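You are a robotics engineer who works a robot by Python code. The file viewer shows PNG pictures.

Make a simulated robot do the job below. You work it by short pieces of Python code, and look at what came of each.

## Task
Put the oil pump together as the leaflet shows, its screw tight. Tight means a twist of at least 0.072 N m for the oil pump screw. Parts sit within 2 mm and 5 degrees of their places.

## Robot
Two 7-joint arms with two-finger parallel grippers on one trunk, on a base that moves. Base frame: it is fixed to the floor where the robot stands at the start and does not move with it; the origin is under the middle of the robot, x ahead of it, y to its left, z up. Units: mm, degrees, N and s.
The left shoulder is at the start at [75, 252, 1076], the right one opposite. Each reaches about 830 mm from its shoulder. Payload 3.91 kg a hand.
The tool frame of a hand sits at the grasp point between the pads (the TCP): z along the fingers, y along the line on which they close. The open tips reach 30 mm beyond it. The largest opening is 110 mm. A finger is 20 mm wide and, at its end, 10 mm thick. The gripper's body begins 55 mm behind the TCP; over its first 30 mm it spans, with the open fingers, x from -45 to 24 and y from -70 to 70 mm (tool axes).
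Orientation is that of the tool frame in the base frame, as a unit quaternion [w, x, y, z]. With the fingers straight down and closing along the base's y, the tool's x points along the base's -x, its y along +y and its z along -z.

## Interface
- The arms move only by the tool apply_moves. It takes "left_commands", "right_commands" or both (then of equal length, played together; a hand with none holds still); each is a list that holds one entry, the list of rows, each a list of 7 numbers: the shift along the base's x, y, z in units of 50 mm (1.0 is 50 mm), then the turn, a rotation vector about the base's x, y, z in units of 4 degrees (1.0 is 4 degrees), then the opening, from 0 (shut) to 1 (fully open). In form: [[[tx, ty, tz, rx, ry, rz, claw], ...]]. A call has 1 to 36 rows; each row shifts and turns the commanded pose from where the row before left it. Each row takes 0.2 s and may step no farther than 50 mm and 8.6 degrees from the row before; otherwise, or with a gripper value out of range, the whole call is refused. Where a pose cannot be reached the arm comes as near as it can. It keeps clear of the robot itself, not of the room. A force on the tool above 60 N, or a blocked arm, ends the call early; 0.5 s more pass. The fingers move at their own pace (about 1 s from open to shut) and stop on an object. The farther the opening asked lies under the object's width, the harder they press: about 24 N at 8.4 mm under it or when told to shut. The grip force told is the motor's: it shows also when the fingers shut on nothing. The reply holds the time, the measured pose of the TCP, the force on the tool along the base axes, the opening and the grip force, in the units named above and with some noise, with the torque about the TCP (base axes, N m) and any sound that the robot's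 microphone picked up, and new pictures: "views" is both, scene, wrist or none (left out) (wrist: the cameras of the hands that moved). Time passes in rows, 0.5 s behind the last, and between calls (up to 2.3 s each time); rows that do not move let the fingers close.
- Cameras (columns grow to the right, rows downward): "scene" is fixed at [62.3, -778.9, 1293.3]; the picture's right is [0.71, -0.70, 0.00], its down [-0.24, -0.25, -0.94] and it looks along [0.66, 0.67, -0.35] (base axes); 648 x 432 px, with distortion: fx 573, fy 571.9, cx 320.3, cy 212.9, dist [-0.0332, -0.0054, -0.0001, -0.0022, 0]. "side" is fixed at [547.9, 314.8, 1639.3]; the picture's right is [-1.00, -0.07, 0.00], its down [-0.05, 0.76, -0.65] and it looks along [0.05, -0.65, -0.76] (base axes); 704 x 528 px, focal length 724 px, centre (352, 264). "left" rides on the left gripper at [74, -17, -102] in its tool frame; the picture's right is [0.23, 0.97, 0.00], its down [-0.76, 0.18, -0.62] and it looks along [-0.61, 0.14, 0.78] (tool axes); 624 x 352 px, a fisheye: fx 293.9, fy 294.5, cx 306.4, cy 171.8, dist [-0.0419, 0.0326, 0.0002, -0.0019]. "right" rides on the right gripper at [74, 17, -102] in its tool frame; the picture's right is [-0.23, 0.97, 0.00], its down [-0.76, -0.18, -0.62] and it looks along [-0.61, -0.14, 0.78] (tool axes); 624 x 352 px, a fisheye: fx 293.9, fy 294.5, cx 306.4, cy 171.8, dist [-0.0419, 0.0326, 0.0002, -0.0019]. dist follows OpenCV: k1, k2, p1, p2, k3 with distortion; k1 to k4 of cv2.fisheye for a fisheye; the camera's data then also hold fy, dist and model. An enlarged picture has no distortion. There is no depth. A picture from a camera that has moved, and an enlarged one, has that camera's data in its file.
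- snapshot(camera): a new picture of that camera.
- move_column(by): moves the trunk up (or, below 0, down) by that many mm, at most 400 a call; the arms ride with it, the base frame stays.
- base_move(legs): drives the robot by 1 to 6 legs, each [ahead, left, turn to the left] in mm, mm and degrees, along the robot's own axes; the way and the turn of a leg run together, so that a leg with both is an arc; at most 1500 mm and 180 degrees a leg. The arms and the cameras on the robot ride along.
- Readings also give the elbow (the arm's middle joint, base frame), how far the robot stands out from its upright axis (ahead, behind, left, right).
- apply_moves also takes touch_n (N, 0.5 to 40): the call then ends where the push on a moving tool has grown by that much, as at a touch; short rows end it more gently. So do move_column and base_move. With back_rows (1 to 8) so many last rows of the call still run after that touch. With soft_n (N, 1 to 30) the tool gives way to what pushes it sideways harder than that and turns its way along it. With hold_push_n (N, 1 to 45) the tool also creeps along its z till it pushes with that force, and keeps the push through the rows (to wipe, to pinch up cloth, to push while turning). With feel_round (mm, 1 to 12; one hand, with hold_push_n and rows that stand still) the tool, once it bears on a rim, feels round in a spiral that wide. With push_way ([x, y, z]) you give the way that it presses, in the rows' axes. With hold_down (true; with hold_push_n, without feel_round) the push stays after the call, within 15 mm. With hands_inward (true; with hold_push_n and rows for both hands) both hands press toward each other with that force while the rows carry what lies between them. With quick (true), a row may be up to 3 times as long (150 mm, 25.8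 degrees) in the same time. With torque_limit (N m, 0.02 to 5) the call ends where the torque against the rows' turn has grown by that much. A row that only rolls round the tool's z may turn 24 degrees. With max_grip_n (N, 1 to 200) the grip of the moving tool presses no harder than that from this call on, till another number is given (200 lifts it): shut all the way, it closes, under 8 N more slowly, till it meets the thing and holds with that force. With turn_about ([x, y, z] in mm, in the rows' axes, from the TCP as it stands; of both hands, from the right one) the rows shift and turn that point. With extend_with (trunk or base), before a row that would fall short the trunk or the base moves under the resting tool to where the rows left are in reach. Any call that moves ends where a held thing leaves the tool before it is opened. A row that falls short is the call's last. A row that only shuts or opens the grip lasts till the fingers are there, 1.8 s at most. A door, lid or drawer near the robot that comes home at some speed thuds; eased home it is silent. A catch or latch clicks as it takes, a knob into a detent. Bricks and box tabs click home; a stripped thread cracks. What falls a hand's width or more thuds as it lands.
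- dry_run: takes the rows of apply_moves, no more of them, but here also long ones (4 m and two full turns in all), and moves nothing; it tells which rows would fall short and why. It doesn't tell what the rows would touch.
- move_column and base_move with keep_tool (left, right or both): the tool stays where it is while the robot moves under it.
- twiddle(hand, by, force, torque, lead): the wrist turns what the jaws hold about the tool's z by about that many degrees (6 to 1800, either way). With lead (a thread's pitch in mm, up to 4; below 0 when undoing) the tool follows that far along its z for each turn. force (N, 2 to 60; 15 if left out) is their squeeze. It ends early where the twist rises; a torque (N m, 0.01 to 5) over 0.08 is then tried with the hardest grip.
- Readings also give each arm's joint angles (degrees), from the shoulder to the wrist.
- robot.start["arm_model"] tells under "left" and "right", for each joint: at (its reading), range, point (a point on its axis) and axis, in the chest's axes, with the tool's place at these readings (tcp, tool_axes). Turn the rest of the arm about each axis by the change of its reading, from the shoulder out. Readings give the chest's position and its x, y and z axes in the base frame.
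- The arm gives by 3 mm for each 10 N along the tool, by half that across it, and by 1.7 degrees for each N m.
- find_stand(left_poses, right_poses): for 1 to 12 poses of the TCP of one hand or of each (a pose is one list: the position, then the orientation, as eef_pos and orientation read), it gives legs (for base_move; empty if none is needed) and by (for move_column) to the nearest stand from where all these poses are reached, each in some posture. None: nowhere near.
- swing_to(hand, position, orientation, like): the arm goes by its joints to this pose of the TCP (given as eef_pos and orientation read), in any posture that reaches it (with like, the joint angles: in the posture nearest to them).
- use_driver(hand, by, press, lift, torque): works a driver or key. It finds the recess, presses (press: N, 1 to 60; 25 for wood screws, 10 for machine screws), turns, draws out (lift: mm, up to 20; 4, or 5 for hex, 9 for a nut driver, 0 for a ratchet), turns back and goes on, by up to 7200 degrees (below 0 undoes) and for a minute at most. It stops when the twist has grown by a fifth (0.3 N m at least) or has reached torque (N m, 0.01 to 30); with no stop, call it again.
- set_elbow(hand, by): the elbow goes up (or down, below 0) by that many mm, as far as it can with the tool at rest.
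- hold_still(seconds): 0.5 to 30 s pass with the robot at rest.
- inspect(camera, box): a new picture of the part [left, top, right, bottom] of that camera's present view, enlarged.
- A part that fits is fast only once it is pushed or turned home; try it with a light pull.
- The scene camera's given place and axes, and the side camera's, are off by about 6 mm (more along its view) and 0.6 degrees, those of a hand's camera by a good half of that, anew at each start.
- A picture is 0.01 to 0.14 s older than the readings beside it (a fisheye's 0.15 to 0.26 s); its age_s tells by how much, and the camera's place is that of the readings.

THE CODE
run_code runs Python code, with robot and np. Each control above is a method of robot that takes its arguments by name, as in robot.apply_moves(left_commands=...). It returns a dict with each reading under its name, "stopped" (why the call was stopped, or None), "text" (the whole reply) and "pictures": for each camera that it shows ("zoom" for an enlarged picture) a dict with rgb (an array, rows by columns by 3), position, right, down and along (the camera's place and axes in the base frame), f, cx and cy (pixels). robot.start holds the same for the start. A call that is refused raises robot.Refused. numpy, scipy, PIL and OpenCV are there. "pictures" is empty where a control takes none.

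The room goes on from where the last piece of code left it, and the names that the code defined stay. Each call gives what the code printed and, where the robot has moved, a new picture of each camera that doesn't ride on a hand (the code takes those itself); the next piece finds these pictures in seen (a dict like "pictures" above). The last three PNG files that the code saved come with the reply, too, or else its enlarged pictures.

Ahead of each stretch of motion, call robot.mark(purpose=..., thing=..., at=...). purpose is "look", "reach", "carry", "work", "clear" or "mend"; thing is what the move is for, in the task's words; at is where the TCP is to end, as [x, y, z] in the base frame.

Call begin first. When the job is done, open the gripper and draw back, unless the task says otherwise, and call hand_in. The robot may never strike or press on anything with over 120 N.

Request:
begin()

```text
The code runs in /workdir/runs/start0.
time_s: 0.0
left_eef_pos: [365.7, -0.3, 1171.1]
left_orientation: [0.0, 0.0, 1.0, 0.0]
left_wrist_force: [0.3, -0.2, 0.0]
left_ft_torque: [0.01, -0.01, 0.0]
left_width: 109.8
left_grasp_force: 0.1
left_joint angles: [144.2, 8.2, -63.8, 94.5, -62.5, 115.2, -82.1]
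left_elbow: [378.0, 272.2, 1218.0]
right_eef_pos: [297.6, -313.4, 1170.5]
right_orientation: [0.0, 0.0, 1.0, 0.0]
right_wrist_force: [0.5, 0.5, 0.4]
right_ft_torque: [0.01, 0.03, 0.04]
right_width: 110.0
right_grasp_force: 0.0
right_joint angles: [41.0, 128.1, 29.8, 121.5, 143.5, -97.7, 42.7]
right_elbow: [64.1, -505.2, 1295.9]
trunk travel left (down, up): [-340.0, 174.0]
robot x, y, heading: [2.6, -0.7, -0.4]
stands out: [450.0, 308.0, 339.0, 586.0]
chest position: [57.8, 0.6, 1086.6]
chest axes: [[0.8538, 0.0, -0.5206], [0.0, 1.0, 0.0], [0.5206, 0.0, 0.8538]]
at 0 s; pictures: scene, side
```

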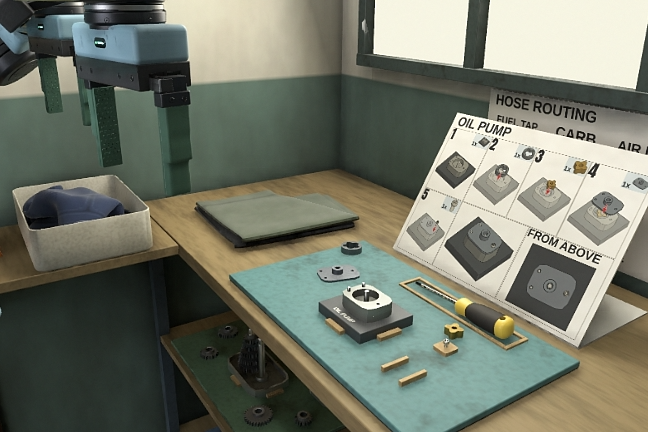

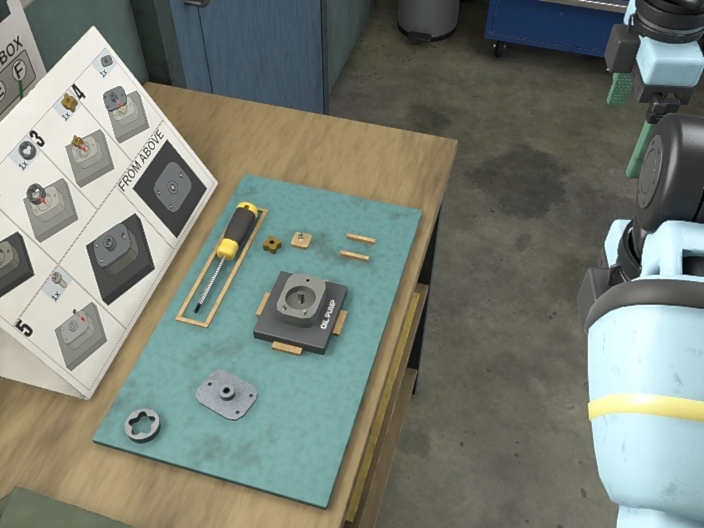

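```python
from PIL import Image
def save(p,name,scale=1):
    im=Image.fromarray(p['rgb'])
    if scale!=1: im=im.resize((int(im.width*scale),int(im.height*scale)),Image.LANCZOS)
    im.save(name)
r=robot.inspect(camera='scene',box=[390,105,648,345]); print(r['text']); p=r['pictures']['zoom']; print({k:v for k,v in p.items() if k!='rgb'},p['rgb'].shape); save(p,'a.png')
r=robot.inspect(camera='scene',box=[425,120,545,220]);save(r['pictures']['zoom'],'b.png')
r=robot.inspect(camera='scene',box=[525,140,648,255]);save(r['pictures']['zoom'],'c.png')
print(robot.start.keys())
print(robot.start['arm_model'])
```

```text
1.78 times; it has an f, cx and cy of its own
{'position': array([  62.3, -778.9, 1293.3]), 'right': array([ 0.7136, -0.7005,  0.    ]), 'down': array([-0.2438, -0.2484, -0.9375]), 'along': array([ 0.6567,  0.669 , -0.3481]), 'f': 1022.6, 'cx': 45.3, 'cy': 195.9, 'age_s': 0.102} (436, 648, 3)
dict_keys(['stopped', 'text', 'time_s', 'left_eef_pos', 'left_orientation', 'left_wrist_force', 'left_ft_torque', 'left_width', 'left_grasp_force', 'left_joint angles', 'left_elbow', 'right_eef_pos', 'right_orientation', 'right_wrist_force', 'right_ft_torque', 'right_width', 'right_grasp_force', 'right_joint angles', 'right_elbow', 'trunk travel left (down, up)', 'robot x, y, heading', 'stands out', 'chest position', 'chest axes', 'pictures', 'arm_model'])
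{'left': {'at': [144.21, 8.21, -63.77, 94.51, -62.47, 115.16, -82.07], 'range': [[-66.0, 170.0], [-23.0, 147.0], [-147.0, 147.0], [2.0, 144.0], [-164.0, 164.0], [-115.0, 115.0], [-172.0, 172.0]], 'point': [[20.0, 182.0, 0.0], [20.0, 252.0, 0.0], [77.8, 266.3, 80.2], [204.1, 272.9, 278.1], [188.5, 187.0, 332.2], [120.0, -0.3, 394.5], [148.6, -0.3, 347.6]], 'axis': [[0.0, -1.0, 0.0], [-0.8111, 0.0, 0.5849], [-0.5789, -0.1428, -0.8028], [0.7645, -0.4374, -0.4734], [0.3282, 0.8963, -0.2982], [0.8453, -0.1378, 0.5161], [-0.5211, 0.0004, 0.8535]], 'slides': [False, False, False, False, False, False, False], 'tcp': [219.0, -0.4, 232.4], 'tool_axes': [[-0.8535, -0.0002, -0.5211], [0.0, 1.0, -0.0004], [0.5211, -0.0004, -0.8535]]}, 'right': {'at': [41.03, 128.11, 29.82, 121.51, 143.46, -97.73, 42.74], 'range': [[-66.0, 170.0], [-23.0, 147.0], [-147.0, 147.0], [2.0, 144.0], [-164.0, 164.0], [-115.0, 115.0], [-172.0, 172.0]], 'point': [[20.0, -182.0, 0.0], [20.0, -252.0, 0.0], [-20.4, -330.6, 46.5], [-102.9, -504.7, 180.9], [-52.9, -453.8, 254.9], [62.1, -313.3, 358.1], [90.8, -313.3, 311.1]], 'axis': [[0.0, -1.0, 0.0], [-0.7543, 0.0, -0.6565], [-0.4051, -0.7869, 0.4655], [-0.8233, 0.5354, 0.1885], [0.5507, 0.6729, 0.4939], [0.5795, -0.7341, 0.354], [0.5213, 0.0, -0.8534]], 'slides': [False, False, False, False, False, False, False], 'tcp': [161.2, -313.3, 195.9], 'tool_axes': [[-0.8534, -0.0005, -0.5213], [-0.0005, 1.0, -0.0003], [0.5213, 0.0, -0.8534]]}}
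at 0 s; pictures: a.png, b.png, c.png
```

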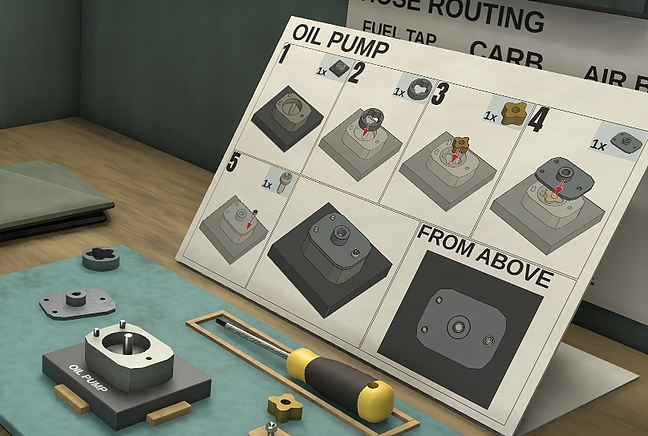

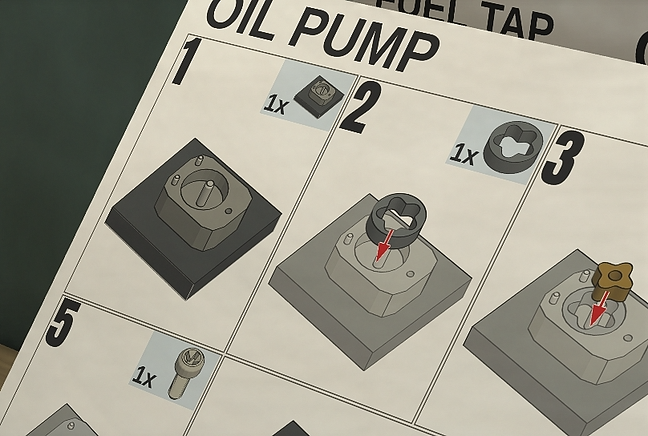

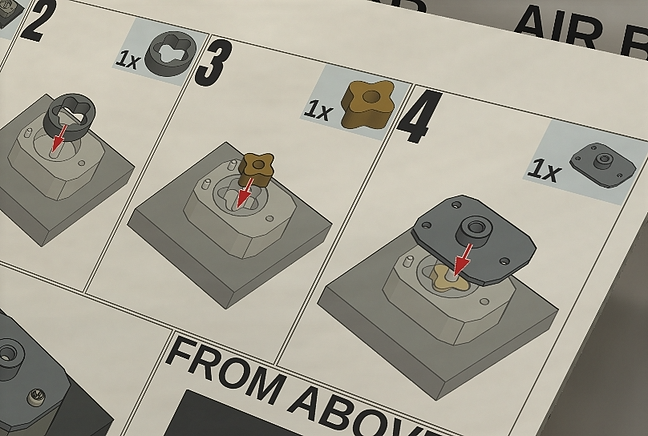

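```python
def Z(cam,box,name=None,scale=1):
    r=robot.inspect(camera=cam,box=box); p=r['pictures']['zoom']
    if name: save(p,name,scale)
    return p
Z('scene',[395,180,525,290],'a.png',1.5)
Z('scene',[495,220,620,340],'b.png',1.5)
Z('side',[80,160,440,520],'c.png',1.5)
```

```text
at 0 s; pictures: a.png, b.png, c.png
```

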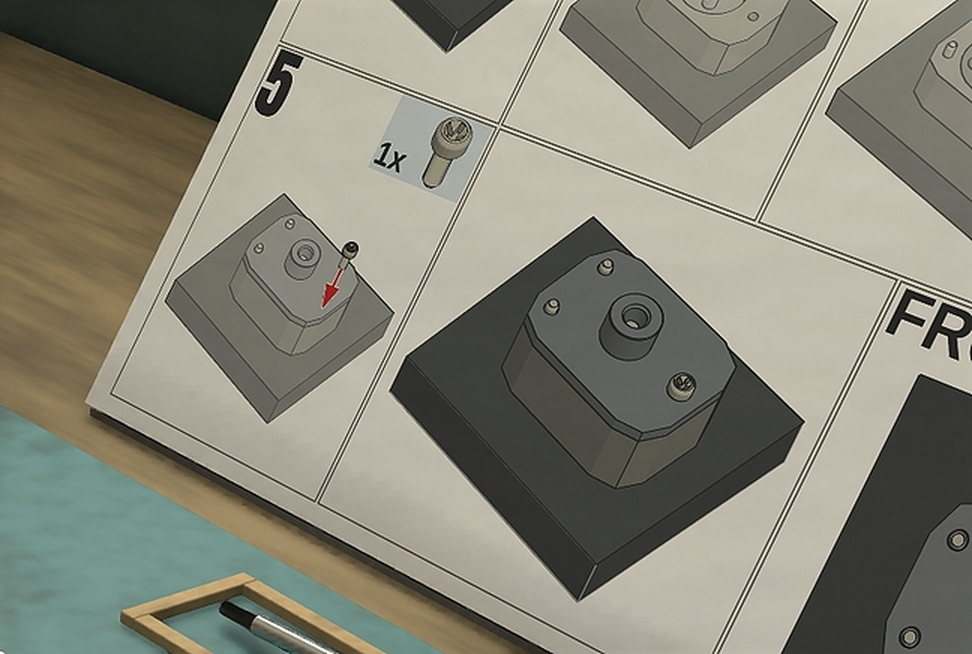

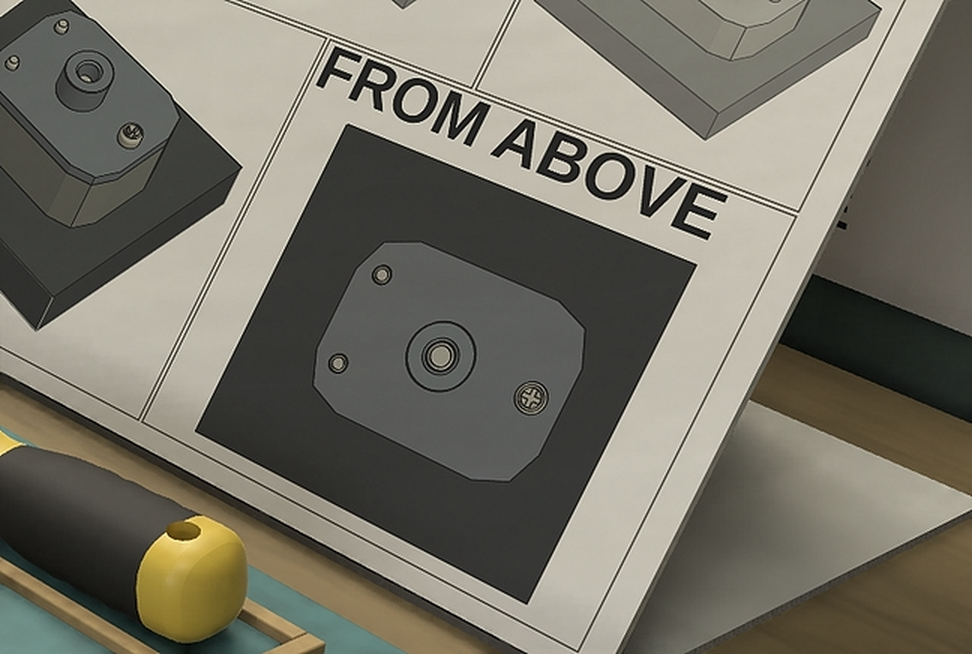

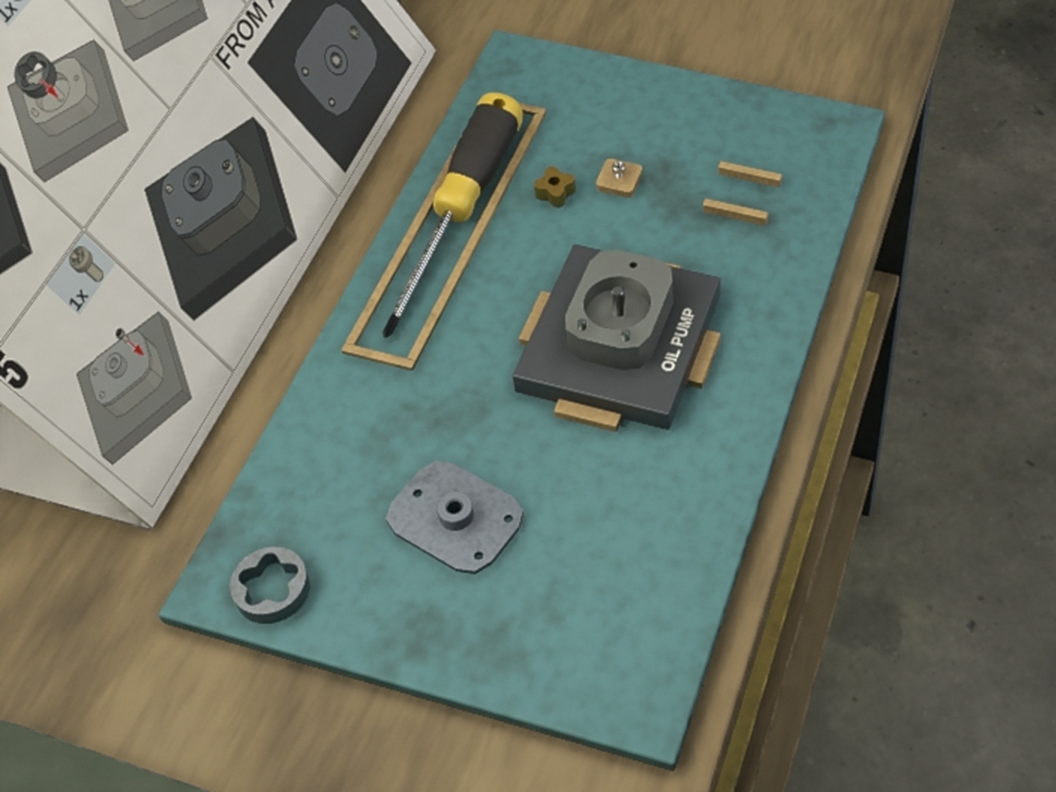

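```python
pb_side=Z('side',[246,266,358,354],'a.png',1.5)
pb_scene=Z('scene',[313,275,421,347],'b.png',1.5)
pr_side=Z('side',[100,380,200,460],'c.png',1.5)
for p in (pb_side,pb_scene,pr_side): print({k:v for k,v in p.items() if k!='rgb'},p['rgb'].shape)
for c,p in robot.start['pictures'].items(): print(c,{k:v for k,v in p.items() if k!='rgb'},p['rgb'].shape)
```

```text
{'position': array([ 547.9,  314.8, 1639.3]), 'right': array([-0.9975, -0.0701,  0.    ]), 'down': array([-0.0532,  0.7563, -0.652 ]), 'along': array([ 0.0457, -0.6504, -0.7582]), 'f': 4343.7, 'cx': 652.0, 'cy': -12.0, 'age_s': 0.112} (528, 704, 3)
{'position': array([  62.3, -778.9, 1293.3]), 'right': array([ 0.7136, -0.7005,  0.    ]), 'down': array([-0.2438, -0.2484, -0.9375]), 'along': array([ 0.6567,  0.669 , -0.3481]), 'f': 3422.8, 'cx': 43.4, 'cy': -370.8, 'age_s': 0.102} (436, 648, 3)
{'position': array([ 547.9,  314.8, 1639.3]), 'right': array([-0.9975, -0.0701,  0.    ]), 'down': array([-0.0532,  0.7563, -0.652 ]), 'along': array([ 0.0457, -0.6504, -0.7582]), 'f': 4778.1, 'cx': 1685.2, 'cy': -765.6, 'age_s': 0.112} (528, 704, 3)
scene {'position': array([  62.3, -778.9, 1293.3]), 'right': array([ 0.7136, -0.7005,  0.    ]), 'down': array([-0.2438, -0.2484, -0.9375]), 'along': array([ 0.6567,  0.669 , -0.3481]), 'f': 573.0, 'cx': 320.3, 'cy': 212.9, 'fy': 571.9, 'dist': array([-0.0332, -0.0054, -0.0001, -0.0022,  0.    ]), 'model': 'radial', 'age_s': 0.102} (432, 648, 3)
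right {'position': array([ 222.3, -295.9, 1272. ]), 'right': array([ 0.2271,  0.9739, -0.0011]), 'down': array([ 0.7609, -0.1767,  0.6244]), 'along': array([ 0.6079, -0.1427, -0.7811]), 'f': 293.9, 'cx': 306.4, 'cy': 171.8, 'fy': 294.5, 'dist': array([-0.0419,  0.0326,  0.0002, -0.0019]), 'model': 'fisheye', 'age_s': 0.216} (352, 624, 3)
left {'position': array([ 291.7,  -17.2, 1274.6]), 'right': array([-0.2263,  0.974 ,  0.    ]), 'down': array([0.7617, 0.177 , 0.6233]), 'along': array([ 0.607 ,  0.1411, -0.7821]), 'f': 293.9, 'cx': 306.4, 'cy': 171.8, 'fy': 294.5, 'dist': array([-0.0419,  0.0326,  0.0002, -0.0019]), 'model': 'fisheye', 'age_s': 0.209} (352, 624, 3)
side {'position': array([ 547.9,  314.8, 1639.3]), 'right': array([-0.9975, -0.0701,  0.    ]), 'down': array([-0.0532,  0.7563, -0.652 ]), 'along': array([ 0.0457, -0.6504, -0.7582]), 'f': 724.0, 'cx': 352.0, 'cy': 264.0, 'age_s': 0.112} (528, 704, 3)
at 0 s; pictures: a.png, b.png, c.png
```

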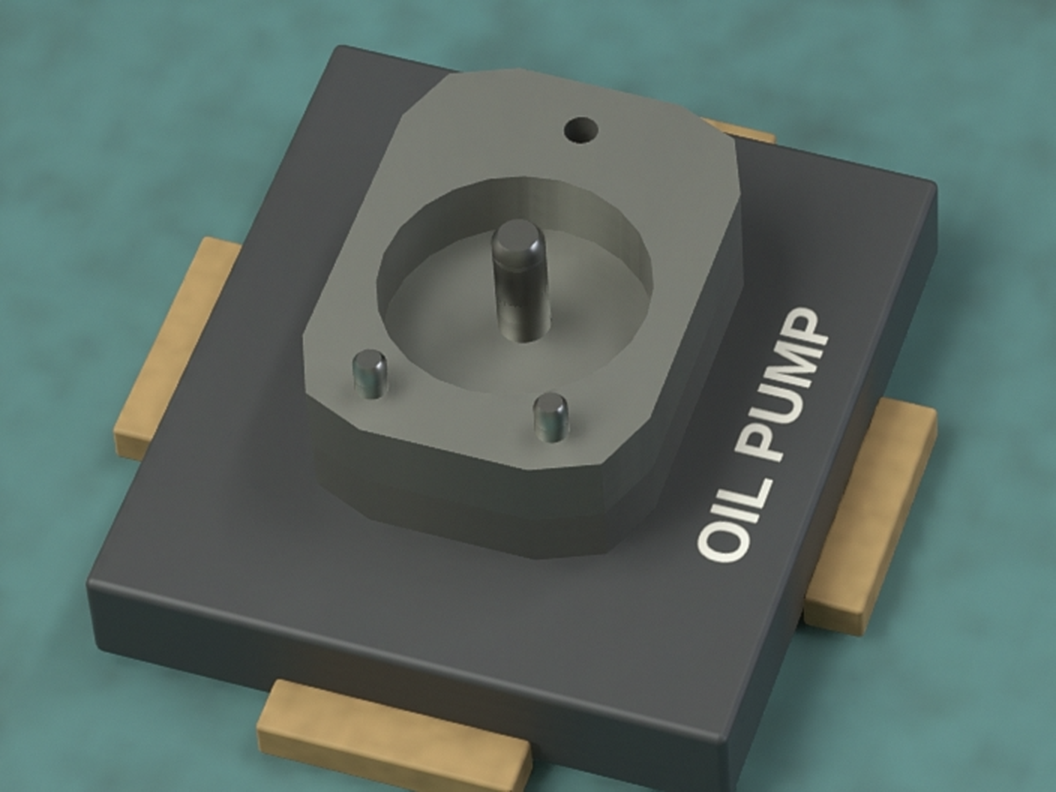

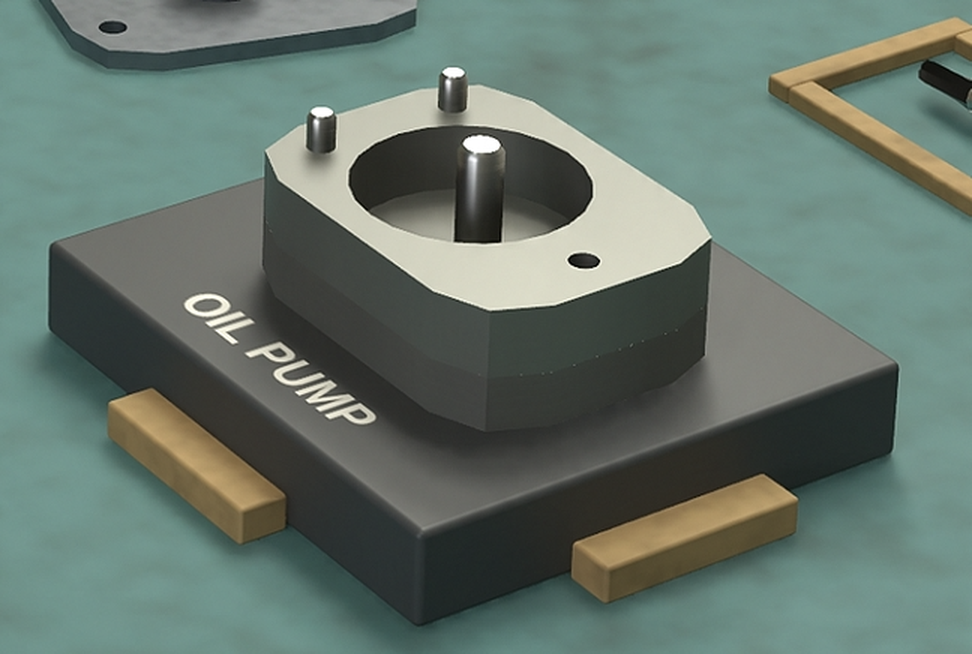

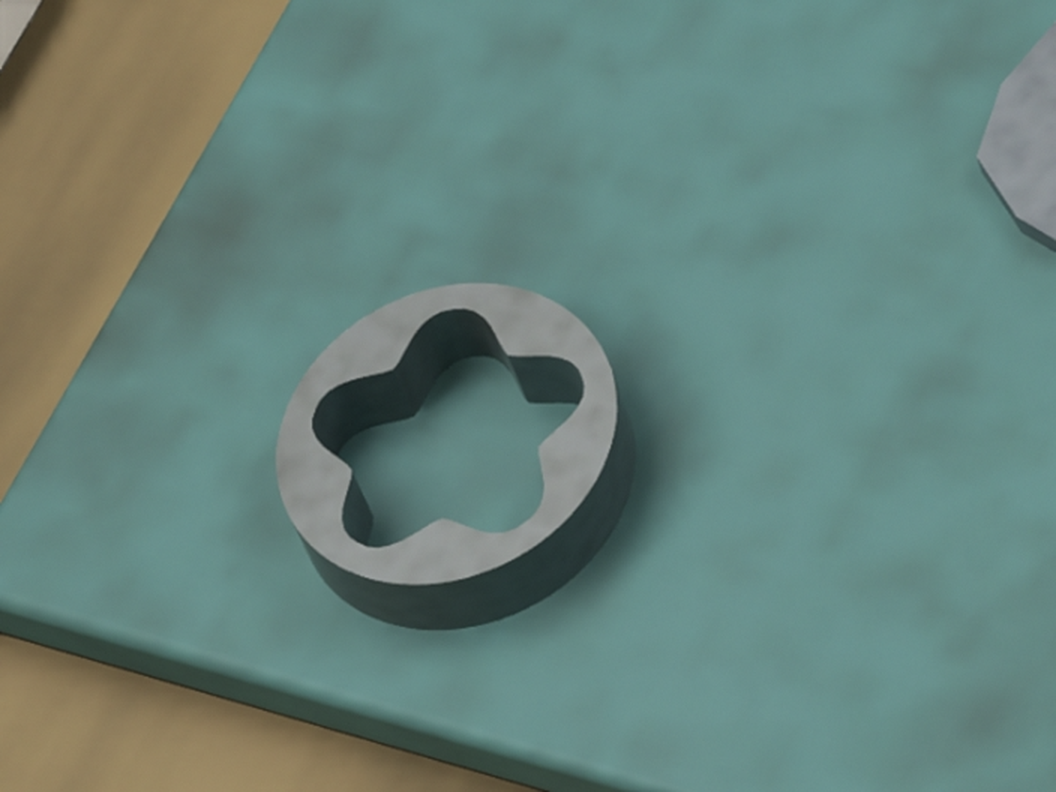

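```python
pi_side=Z('side',[240,205,340,280],'a.png',1.5)
pi_scene=Z('scene',[400,305,500,372],'b.png',1.5)
pc_side=Z('side',[176,357,276,432],'c.png',1.5)
for p in (pi_side,pi_scene,pc_side): print({k:v for k,v in p.items() if k in('f','cx','cy')},p['rgb'].shape)
```

```text
{'f': 5096.7, 'cx': 788.5, 'cy': 415.4} (528, 704, 3)
{'f': 3662.6, 'cx': -510.8, 'cy': -591.0} (436, 648, 3)
{'f': 5096.7, 'cx': 1239.0, 'cy': -654.7} (528, 704, 3)
at 0 s; pictures: a.png, b.png, c.png
```

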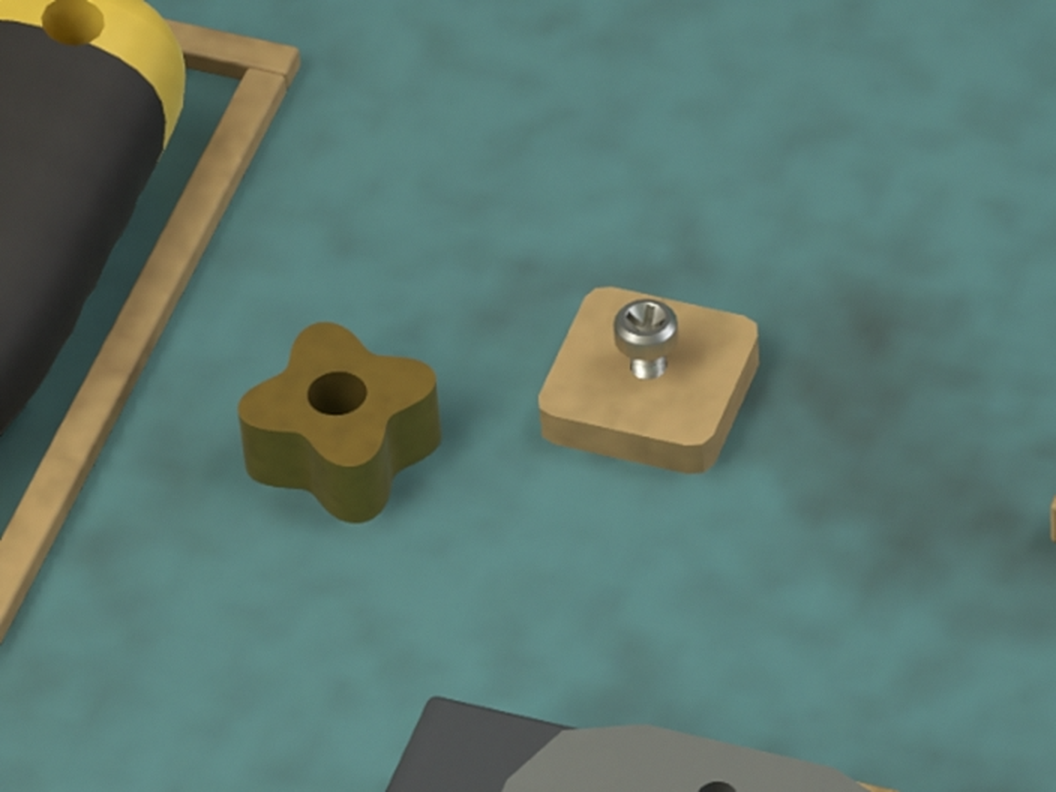

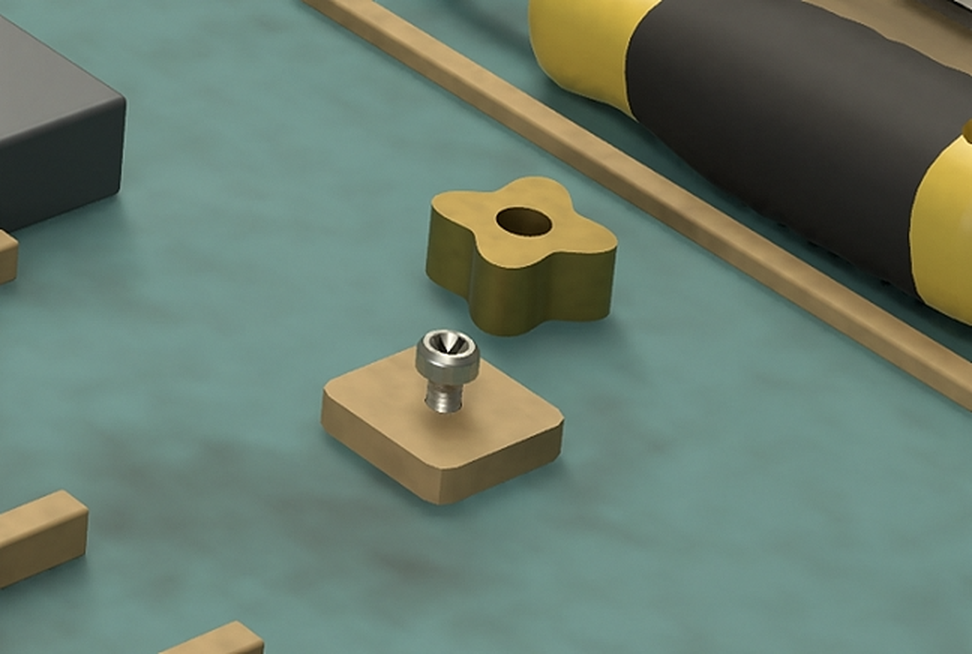

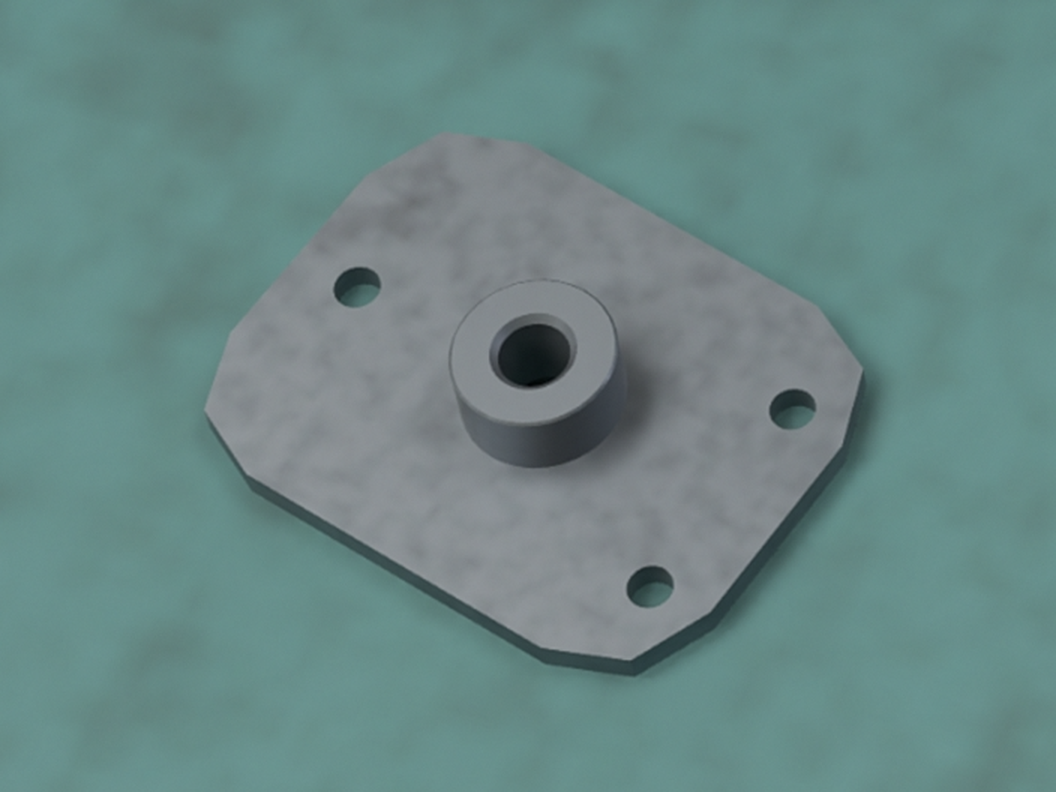

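```python
pc_scene=Z('scene',[295,230,395,297],'a.png',1.5)
pd_scene=Z('scene',[392,265,537,360],'b.png',1.5)
pd_side=Z('side',[150,190,300,335],'c.png',1.5)
for p in (pc_scene,pd_scene,pd_side): print({k:v for k,v in p.items() if k in('f','cx','cy')},p['rgb'].shape)
```

```text
{'f': 3705.4, 'cx': 163.7, 'cy': -110.3} (436, 648, 3)
{'f': 2522.9, 'cx': -316.2, 'cy': -224.4} (436, 648, 3)
{'f': 2636.2, 'cx': 814.5, 'cy': 269.5} (528, 704, 3)
at 0 s; pictures: a.png, b.png, c.png
```

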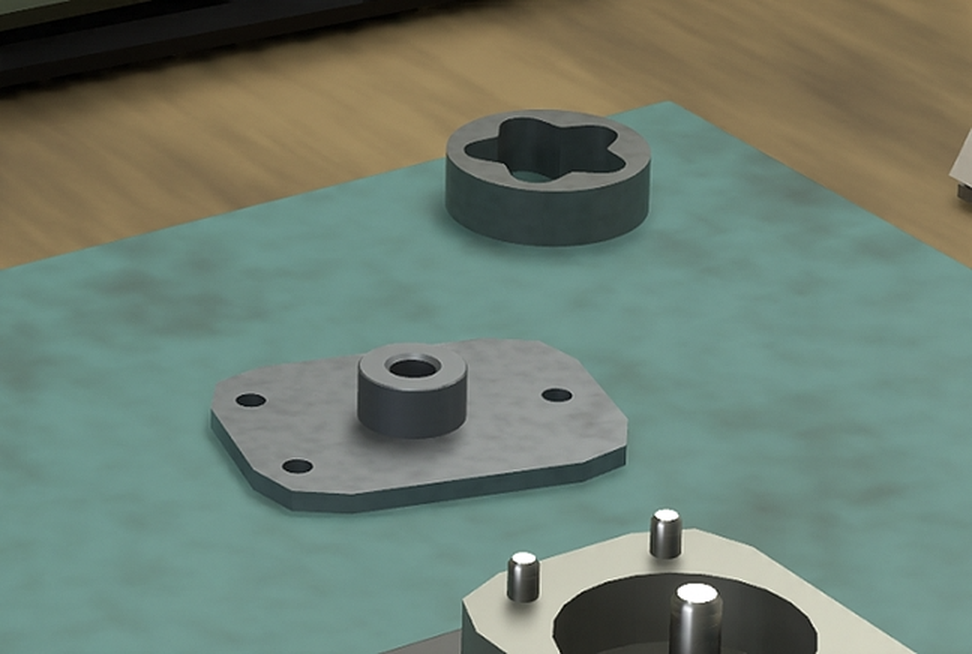

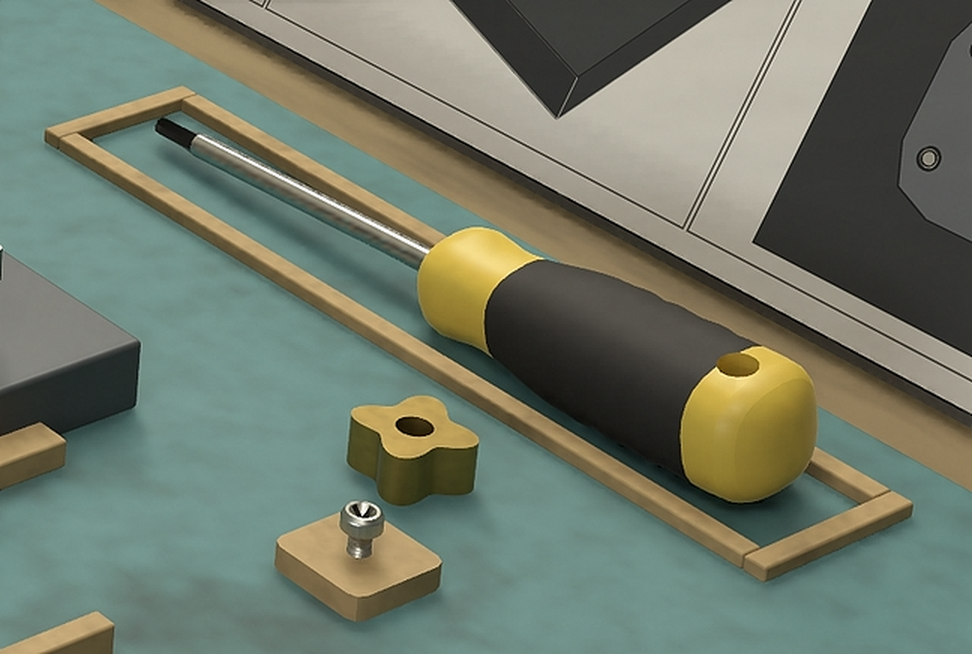

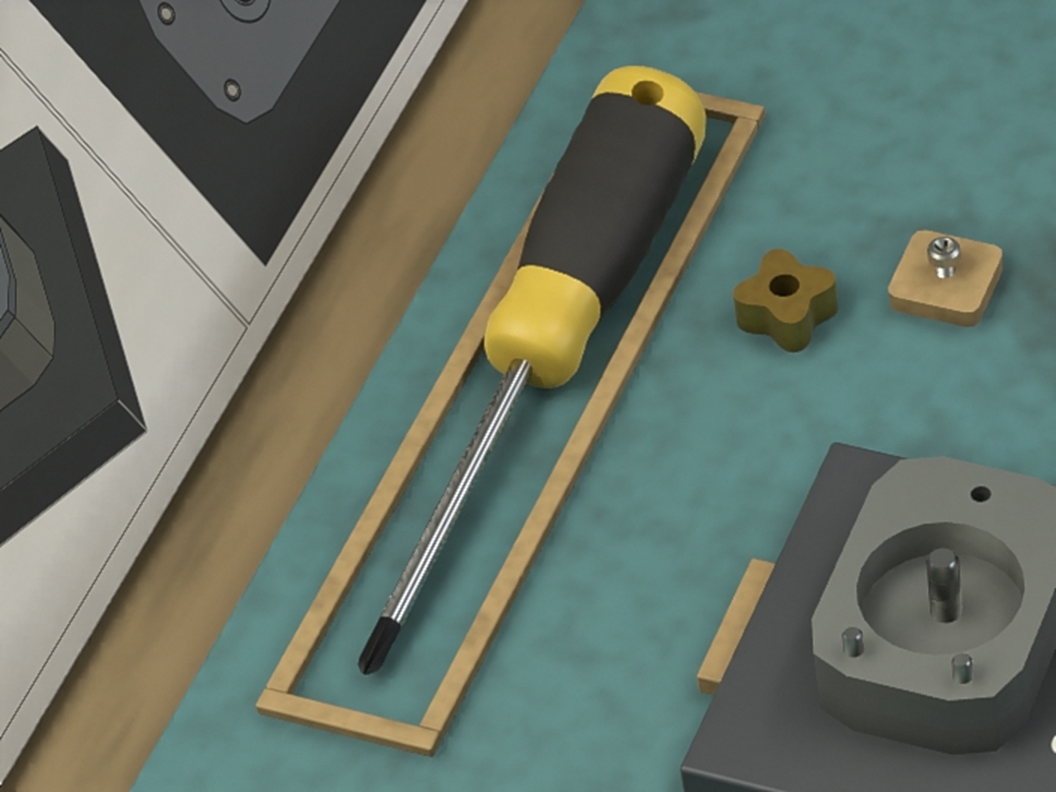

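```python
save(robot.start['pictures']['left'],'a.png',1.5)
save(robot.start['pictures']['right'],'b.png',1.5)
```

```text
at 0 s; pictures: a.png, b.png
```

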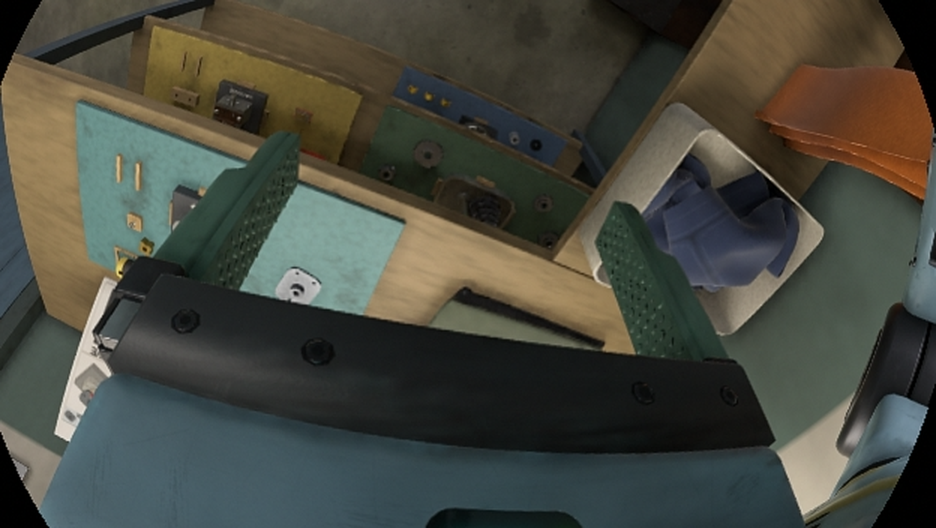

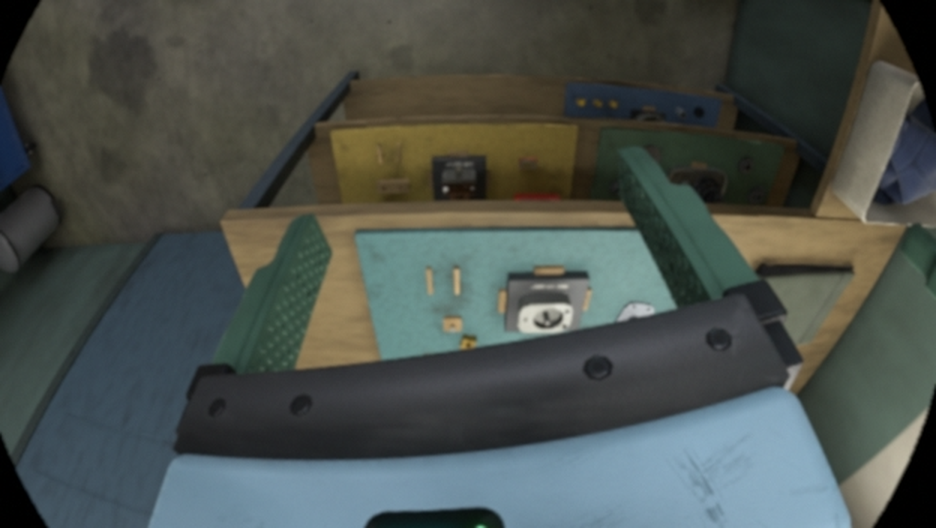

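```python
import cv2
from scipy.spatial.transform import Rotation as Rot
from scipy.optimize import least_squares
np.set_printoptions(precision=2,suppress=True,linewidth=160)
def camR(p):
    M=np.array([p['right'],p['down'],p['along']],float).T
    U,S,Vt=np.linalg.svd(M); return U@Vt
def ray(p,uv,s=1.5):
    u,v=uv[0]/s,uv[1]/s
    d=camR(p)@np.array([(u-p['cx'])/p['f'],(v-p['cy'])/p['f'],1]); return np.array(p['position'],float),d/np.linalg.norm(d)
def tri(*rays):
    A=np.zeros((3,3));b=np.zeros(3)
    for o,d in rays:
        M=np.eye(3)-np.outer(d,d);A+=M;b+=M@o
    x=np.linalg.solve(A,b)
    return x,[float(np.linalg.norm(np.cross(x-o,d))) for o,d in rays]
def onz(p,uv,z,s=1.5):
    o,d=ray(p,uv,s); return o+d*(z-o[2])/d[2]
def proj(p,X,s=1.5):
    X=np.atleast_2d(X); q=(X-p['position'])@camR(p)
    return np.c_[q[:,0]/q[:,2]*p['f']+p['cx'],q[:,1]/q[:,2]*p['f']+p['cy']]*s
F={
'shaft_top':[(pb_side,(518,236)),(pb_scene,(481,144))],
'dowelA_top':[(pb_side,(369,358)),(pb_scene,(453,73))],
'dowelB_top':[(pb_side,(550,402)),(pb_scene,(321,113))],
'hole':[(pb_side,(581,130)),(pb_scene,(584,261))],
'base_c1':[(pb_side,(937,182)),(pb_scene,(421,533))],
'base_c2':[(pb_side,(338,44)),(pb_scene,(898,364))],
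'base_c3':[(pb_side,(725,741)),(pb_scene,(50,245))],
'inner':[(pi_side,(337,393)),(pi_scene,(524,222))],
'screw':[(pi_side,(646,317)),(pi_scene,(449,343))],
'cov_boss':[(pc_side,(533,350)),(pc_scene,(413,364))],
'cov_h':[(pc_side,(357,287)),(pc_scene,(557,395))],
'cov_d1':[(pc_side,(792,409)),(pc_scene,(297,466))],
'cov_d2':[(pc_side,(650,586)),(pc_scene,(250,400))],
'outer':[(pr_side,(447,433)),(pc_scene,(548,150))],
'drv_tip':[(pd_side,(366,671)),(pd_scene,(157,125))],
'drv_hole':[(pd_side,(647,93)),(pd_scene,(738,363))],
'drv_neck':[(pd_side,(521,366)),(pd_scene,(428,260))],
'fr1':[(pd_side,(257,704)),(pd_scene,(187,87))],
'fr2':[(pd_side,(434,745)),(pd_scene,(45,130))],
'fr3':[(pd_side,(764,107)),(pd_scene,(765,566))],
}
for k,v in F.items():
    x,e=tri(*[ray(p,uv) for p,uv in v]); print(k,x,np.round(e,2))
```

```text
shaft_top [ 655.8  -278.27  881.62] [2.95 2.95]
dowelA_top [ 674.97 -255.36  879.78] [3.19 3.19]
dowelB_top [ 647.64 -249.35  879.71] [3.18 3.18]
hole [ 649.93 -306.29  872.81] [2.95 2.95]
base_c1 [ 596.66 -318.64  849.83] [2.9 2.9]
base_c2 [ 693.28 -339.65  849.68] [3.14 3.14]
base_c3 [ 619.15 -212.11  850.23] [3.33 3.33]
inner [ 715.26 -398.79  843.91] [3.06 3.06]
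screw [ 673.12 -412.94  847.91] [2.82 2.82]
cov_boss [ 734.83 -142.33  847.75] [3.69 3.69]
cov_h [ 760.09 -155.38  837.42] [3.76 3.76]
cov_d1 [ 704.83 -142.44  837.51] [3.81 3.81]
cov_d2 [ 717.48 -117.59  837.74] [3.93 3.93]
outer [828.96 -89.75 845.72] [3.99 3.99]
drv_tip [ 802.14 -265.02  838.49] [3.85 3.85]
drv_hole [ 759.59 -450.17  863.46] [2.78 2.78]
drv_neck [ 779.53 -361.48  846.47] [4.23 4.23]
fr1 [ 828.42 -254.94  836.31] [3.31 3.31]
fr2 [ 780.98 -244.77  837.08] [3.72 3.72]
fr3 [ 732.92 -474.54  835.59] [2.79 2.79]
at 0 s; pictures: none, as the robot has not moved
```

```python
pf_scene=Z('scene',[20,0,320,200],'a.png',1.5)
pf_side=Z('side',[560,20,704,190],'b.png',1.5)
pw_r0=Z('right',[270,160,440,250],'c.png',1.5)
print({k:v for k,v in pw_r0.items() if k!='rgb'},pw_r0['rgb'].shape)
def qdown(yaw):
    R=Rot.from_euler('z',yaw,degrees=True)*Rot.from_quat([0,1,0,0]); x,y,z,w=R.as_quat(); return [w,x,y,z]
poses=[[829,-90,870]+qdown(0),[656,-278,900]+qdown(-12),[715,-399,870]+qdown(-12),[735,-142,870]+qdown(40),[673,-413,880]+qdown(-12),[829,-90,940]+qdown(0)]
r=robot.find_stand(right_poses=poses); print(r['text'])
r=robot.find_stand(left_poses=[poses[0],poses[1],poses[3]],right_poses=[poses[1],poses[2],poses[4]]); print(r['text'])
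sd=robot.start['pictures']['side']
for uv in [(458,141),(345,520),(421,209),(327,505),(94,440),(246,175),(88,399),(217,184),(150,82)]: print(uv,onz(sd,uv,830,1))
```

```text
{'position': array([ 222.3, -295.9, 1272. ]), 'right': array([ 0.23,  0.97, -0.  ]), 'down': array([ 0.76, -0.18,  0.62]), 'along': array([ 0.61, -0.14, -0.78]), 'f': 982.2, 'cx': 125.3, 'cy': 187.6, 'age_s': 0.216} (624, 624, 3)
legs: [[225.0, 0.0, 0.0], [0.0, 0.0, 15.0]]
by: 0.0
legs: [[225.0, -150.0, 0.0], [0.0, 0.0, -15.0]]
by: 0.0
(458, 141) [ 433.76 -671.68  830.  ]
(345, 520) [577.81   1.88 830.  ]
(421, 209) [ 496.14 -501.22  830.  ]
(327, 505) [599.72 -14.01 830.  ]
(94, 440) [890.66 -75.03 830.  ]
(246, 175) [ 784.57 -560.23  830.  ]
(88, 399) [ 915.42 -130.25  830.  ]
(217, 184) [ 828.12 -535.49  830.  ]
(150, 82) [1007.35 -803.18  830.  ]
at 0 s; pictures: scene, side, a.png, b.png, c.png
```

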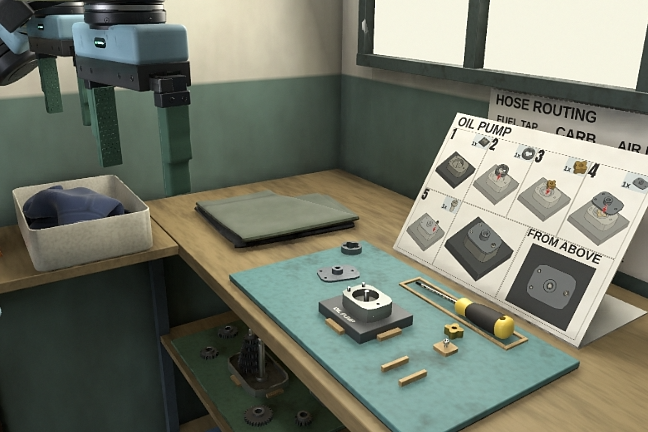

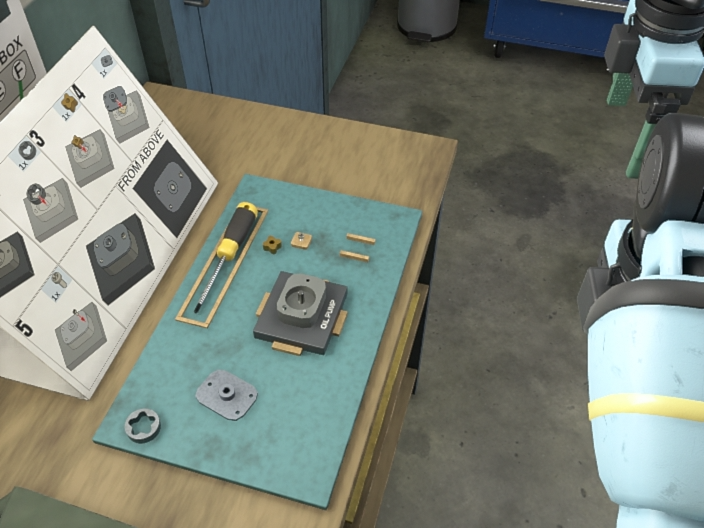

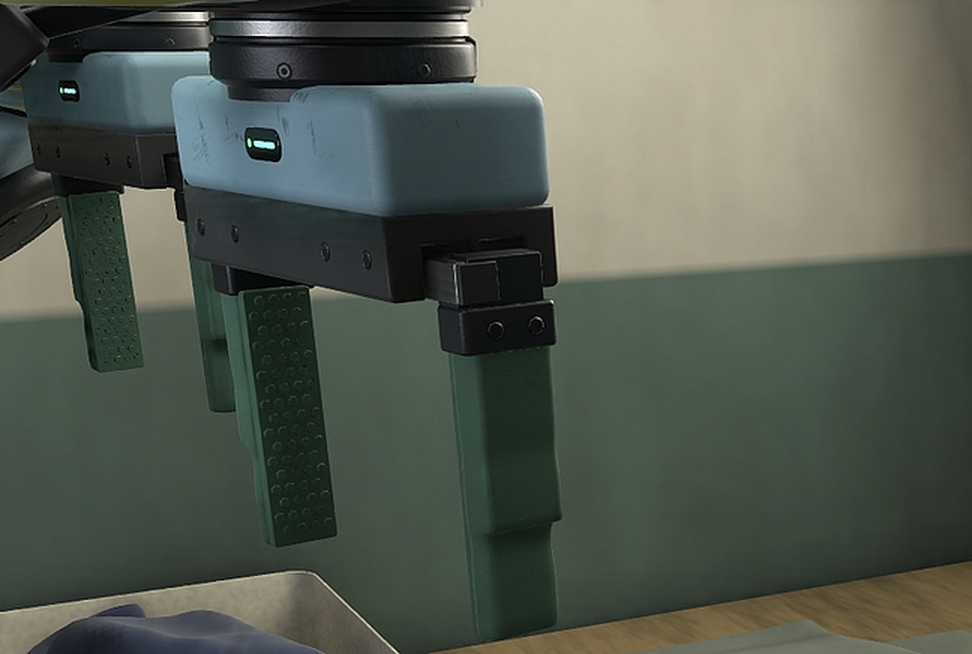

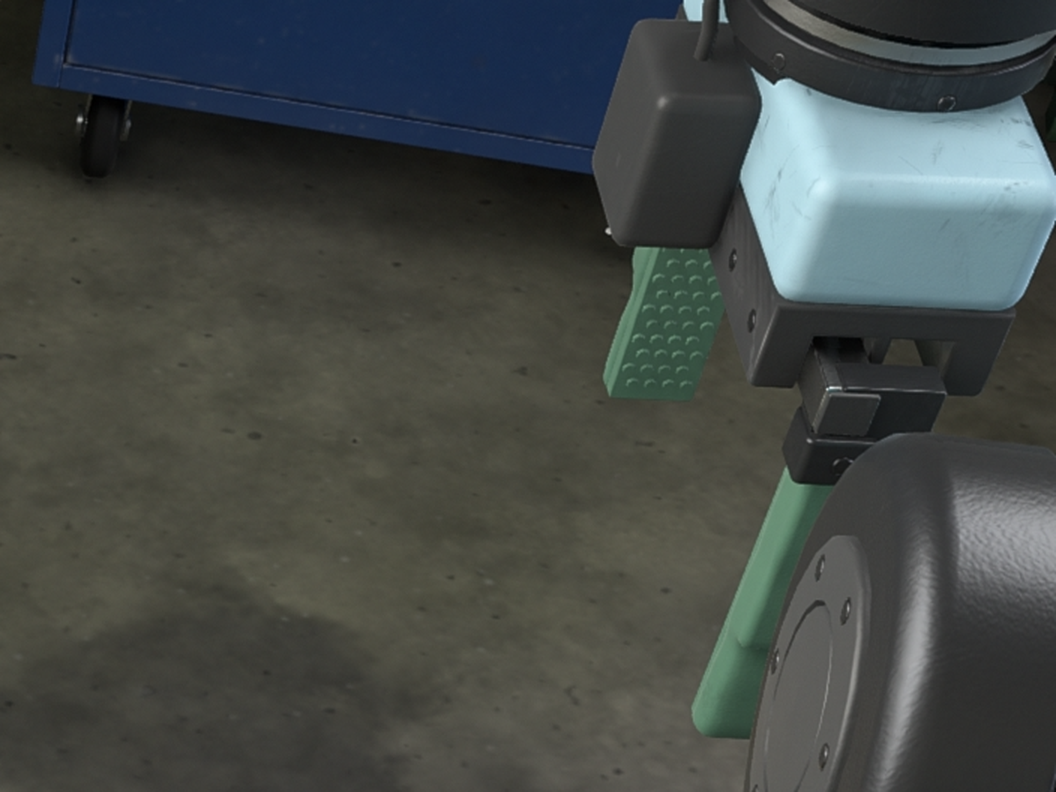

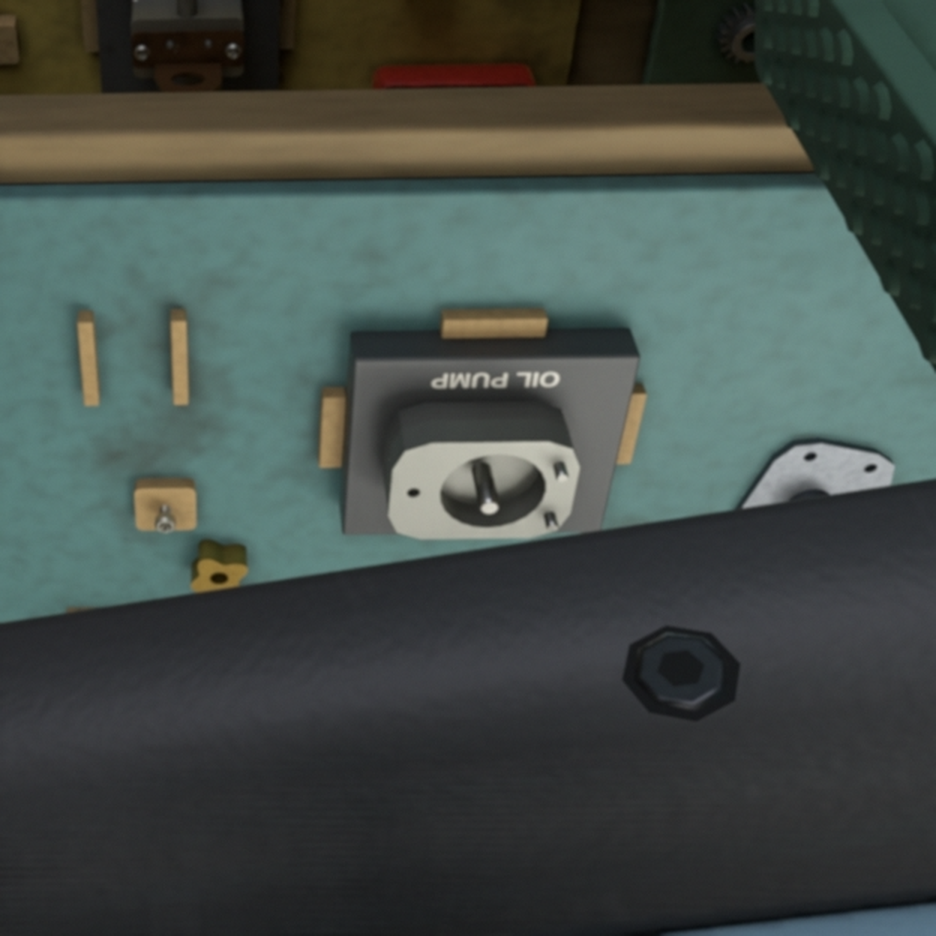

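```python
sc=robot.start['pictures']['scene']
def undist(uv):
    K=np.array([[sc['f'],0,sc['cx']],[0,sc['fy'],sc['cy']],[0,0,1]])
    n=cv2.undistortPoints(np.array([[uv]],float),K,sc['dist'])[0,0]
    return (n[0]*sc['f']+sc['cx'],n[1]*sc['f']+sc['cy'])
BL,_=tri(ray(sd,(88,399),1),ray(sc,undist((392,249)),1))
BR,_=tri(ray(sd,(217,184),1),ray(sc,undist((578,347)),1))
o,d=ray(sd,(95,27),1)
ex=(BR-BL);ex[2]=0;W=np.linalg.norm(ex);ex/=W
TR=o+d*((BR-o)@ex)/(d@ex)
o,d=ray(sc,undist((458,113)),1); TL=o+d*((BL-o)@ex)/(d@ex)
print(BL,BR,TR,TL,W)
ey=TL-BL;H=np.linalg.norm(ey);ey/=H
def rect(p,O,ex,ey,xr,yr,res):
    xs=np.arange(xr[0],xr[1],res)+res/2;ys=np.arange(yr[1],yr[0],-res)-res/2
    X=O+xs[None,:,None]*ex+ys[:,None,None]*ey
    uv=proj(p,X.reshape(-1,3),1).reshape(len(ys),len(xs),2).astype(np.float32)-0.5
    return cv2.remap(p['rgb'],uv[...,0],uv[...,1],cv2.INTER_CUBIC)
l2=Z('scene',[462,135,545,212]); l3=Z('scene',[510,150,595,228]); l4=Z('scene',[562,170,648,246])
Image.fromarray(rect(l2,BL,ex,ey,(W*.25,W*.52),(H*.47,H*.9),0.13)).save('a.png')
Image.fromarray(rect(l3,BL,ex,ey,(W*.49,W*.76),(H*.47,H*.9),0.13)).save('b.png')
Image.fromarray(rect(l4,BL,ex,ey,(W*.73,W*1.0),(H*.47,H*.9),0.13)).save('c.png')
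for uv in [(0,284),(178,247),(150,203)]: print(uv,onz(sc,undist(uv),828,1))
print(robot.inspect(camera='side',box=[0,0,100,100]).keys())
```

```text
[ 911.59 -127.78  825.73] [ 828.26 -539.35  823.24] [ 969.74 -567.99 1088.48] [1059.02 -157.64 1083.33] 419.9127015072375
(0, 284) [286.11 252.65 828.  ]
(178, 247) [597.62 174.91 828.  ]
(150, 203) [691.38 457.48 828.  ]
dict_keys(['stopped', 'text', '5.28 times; it has an f, cx and cy of its own', 'pictures'])
at 0 s; pictures: a.png, b.png, c.png
```

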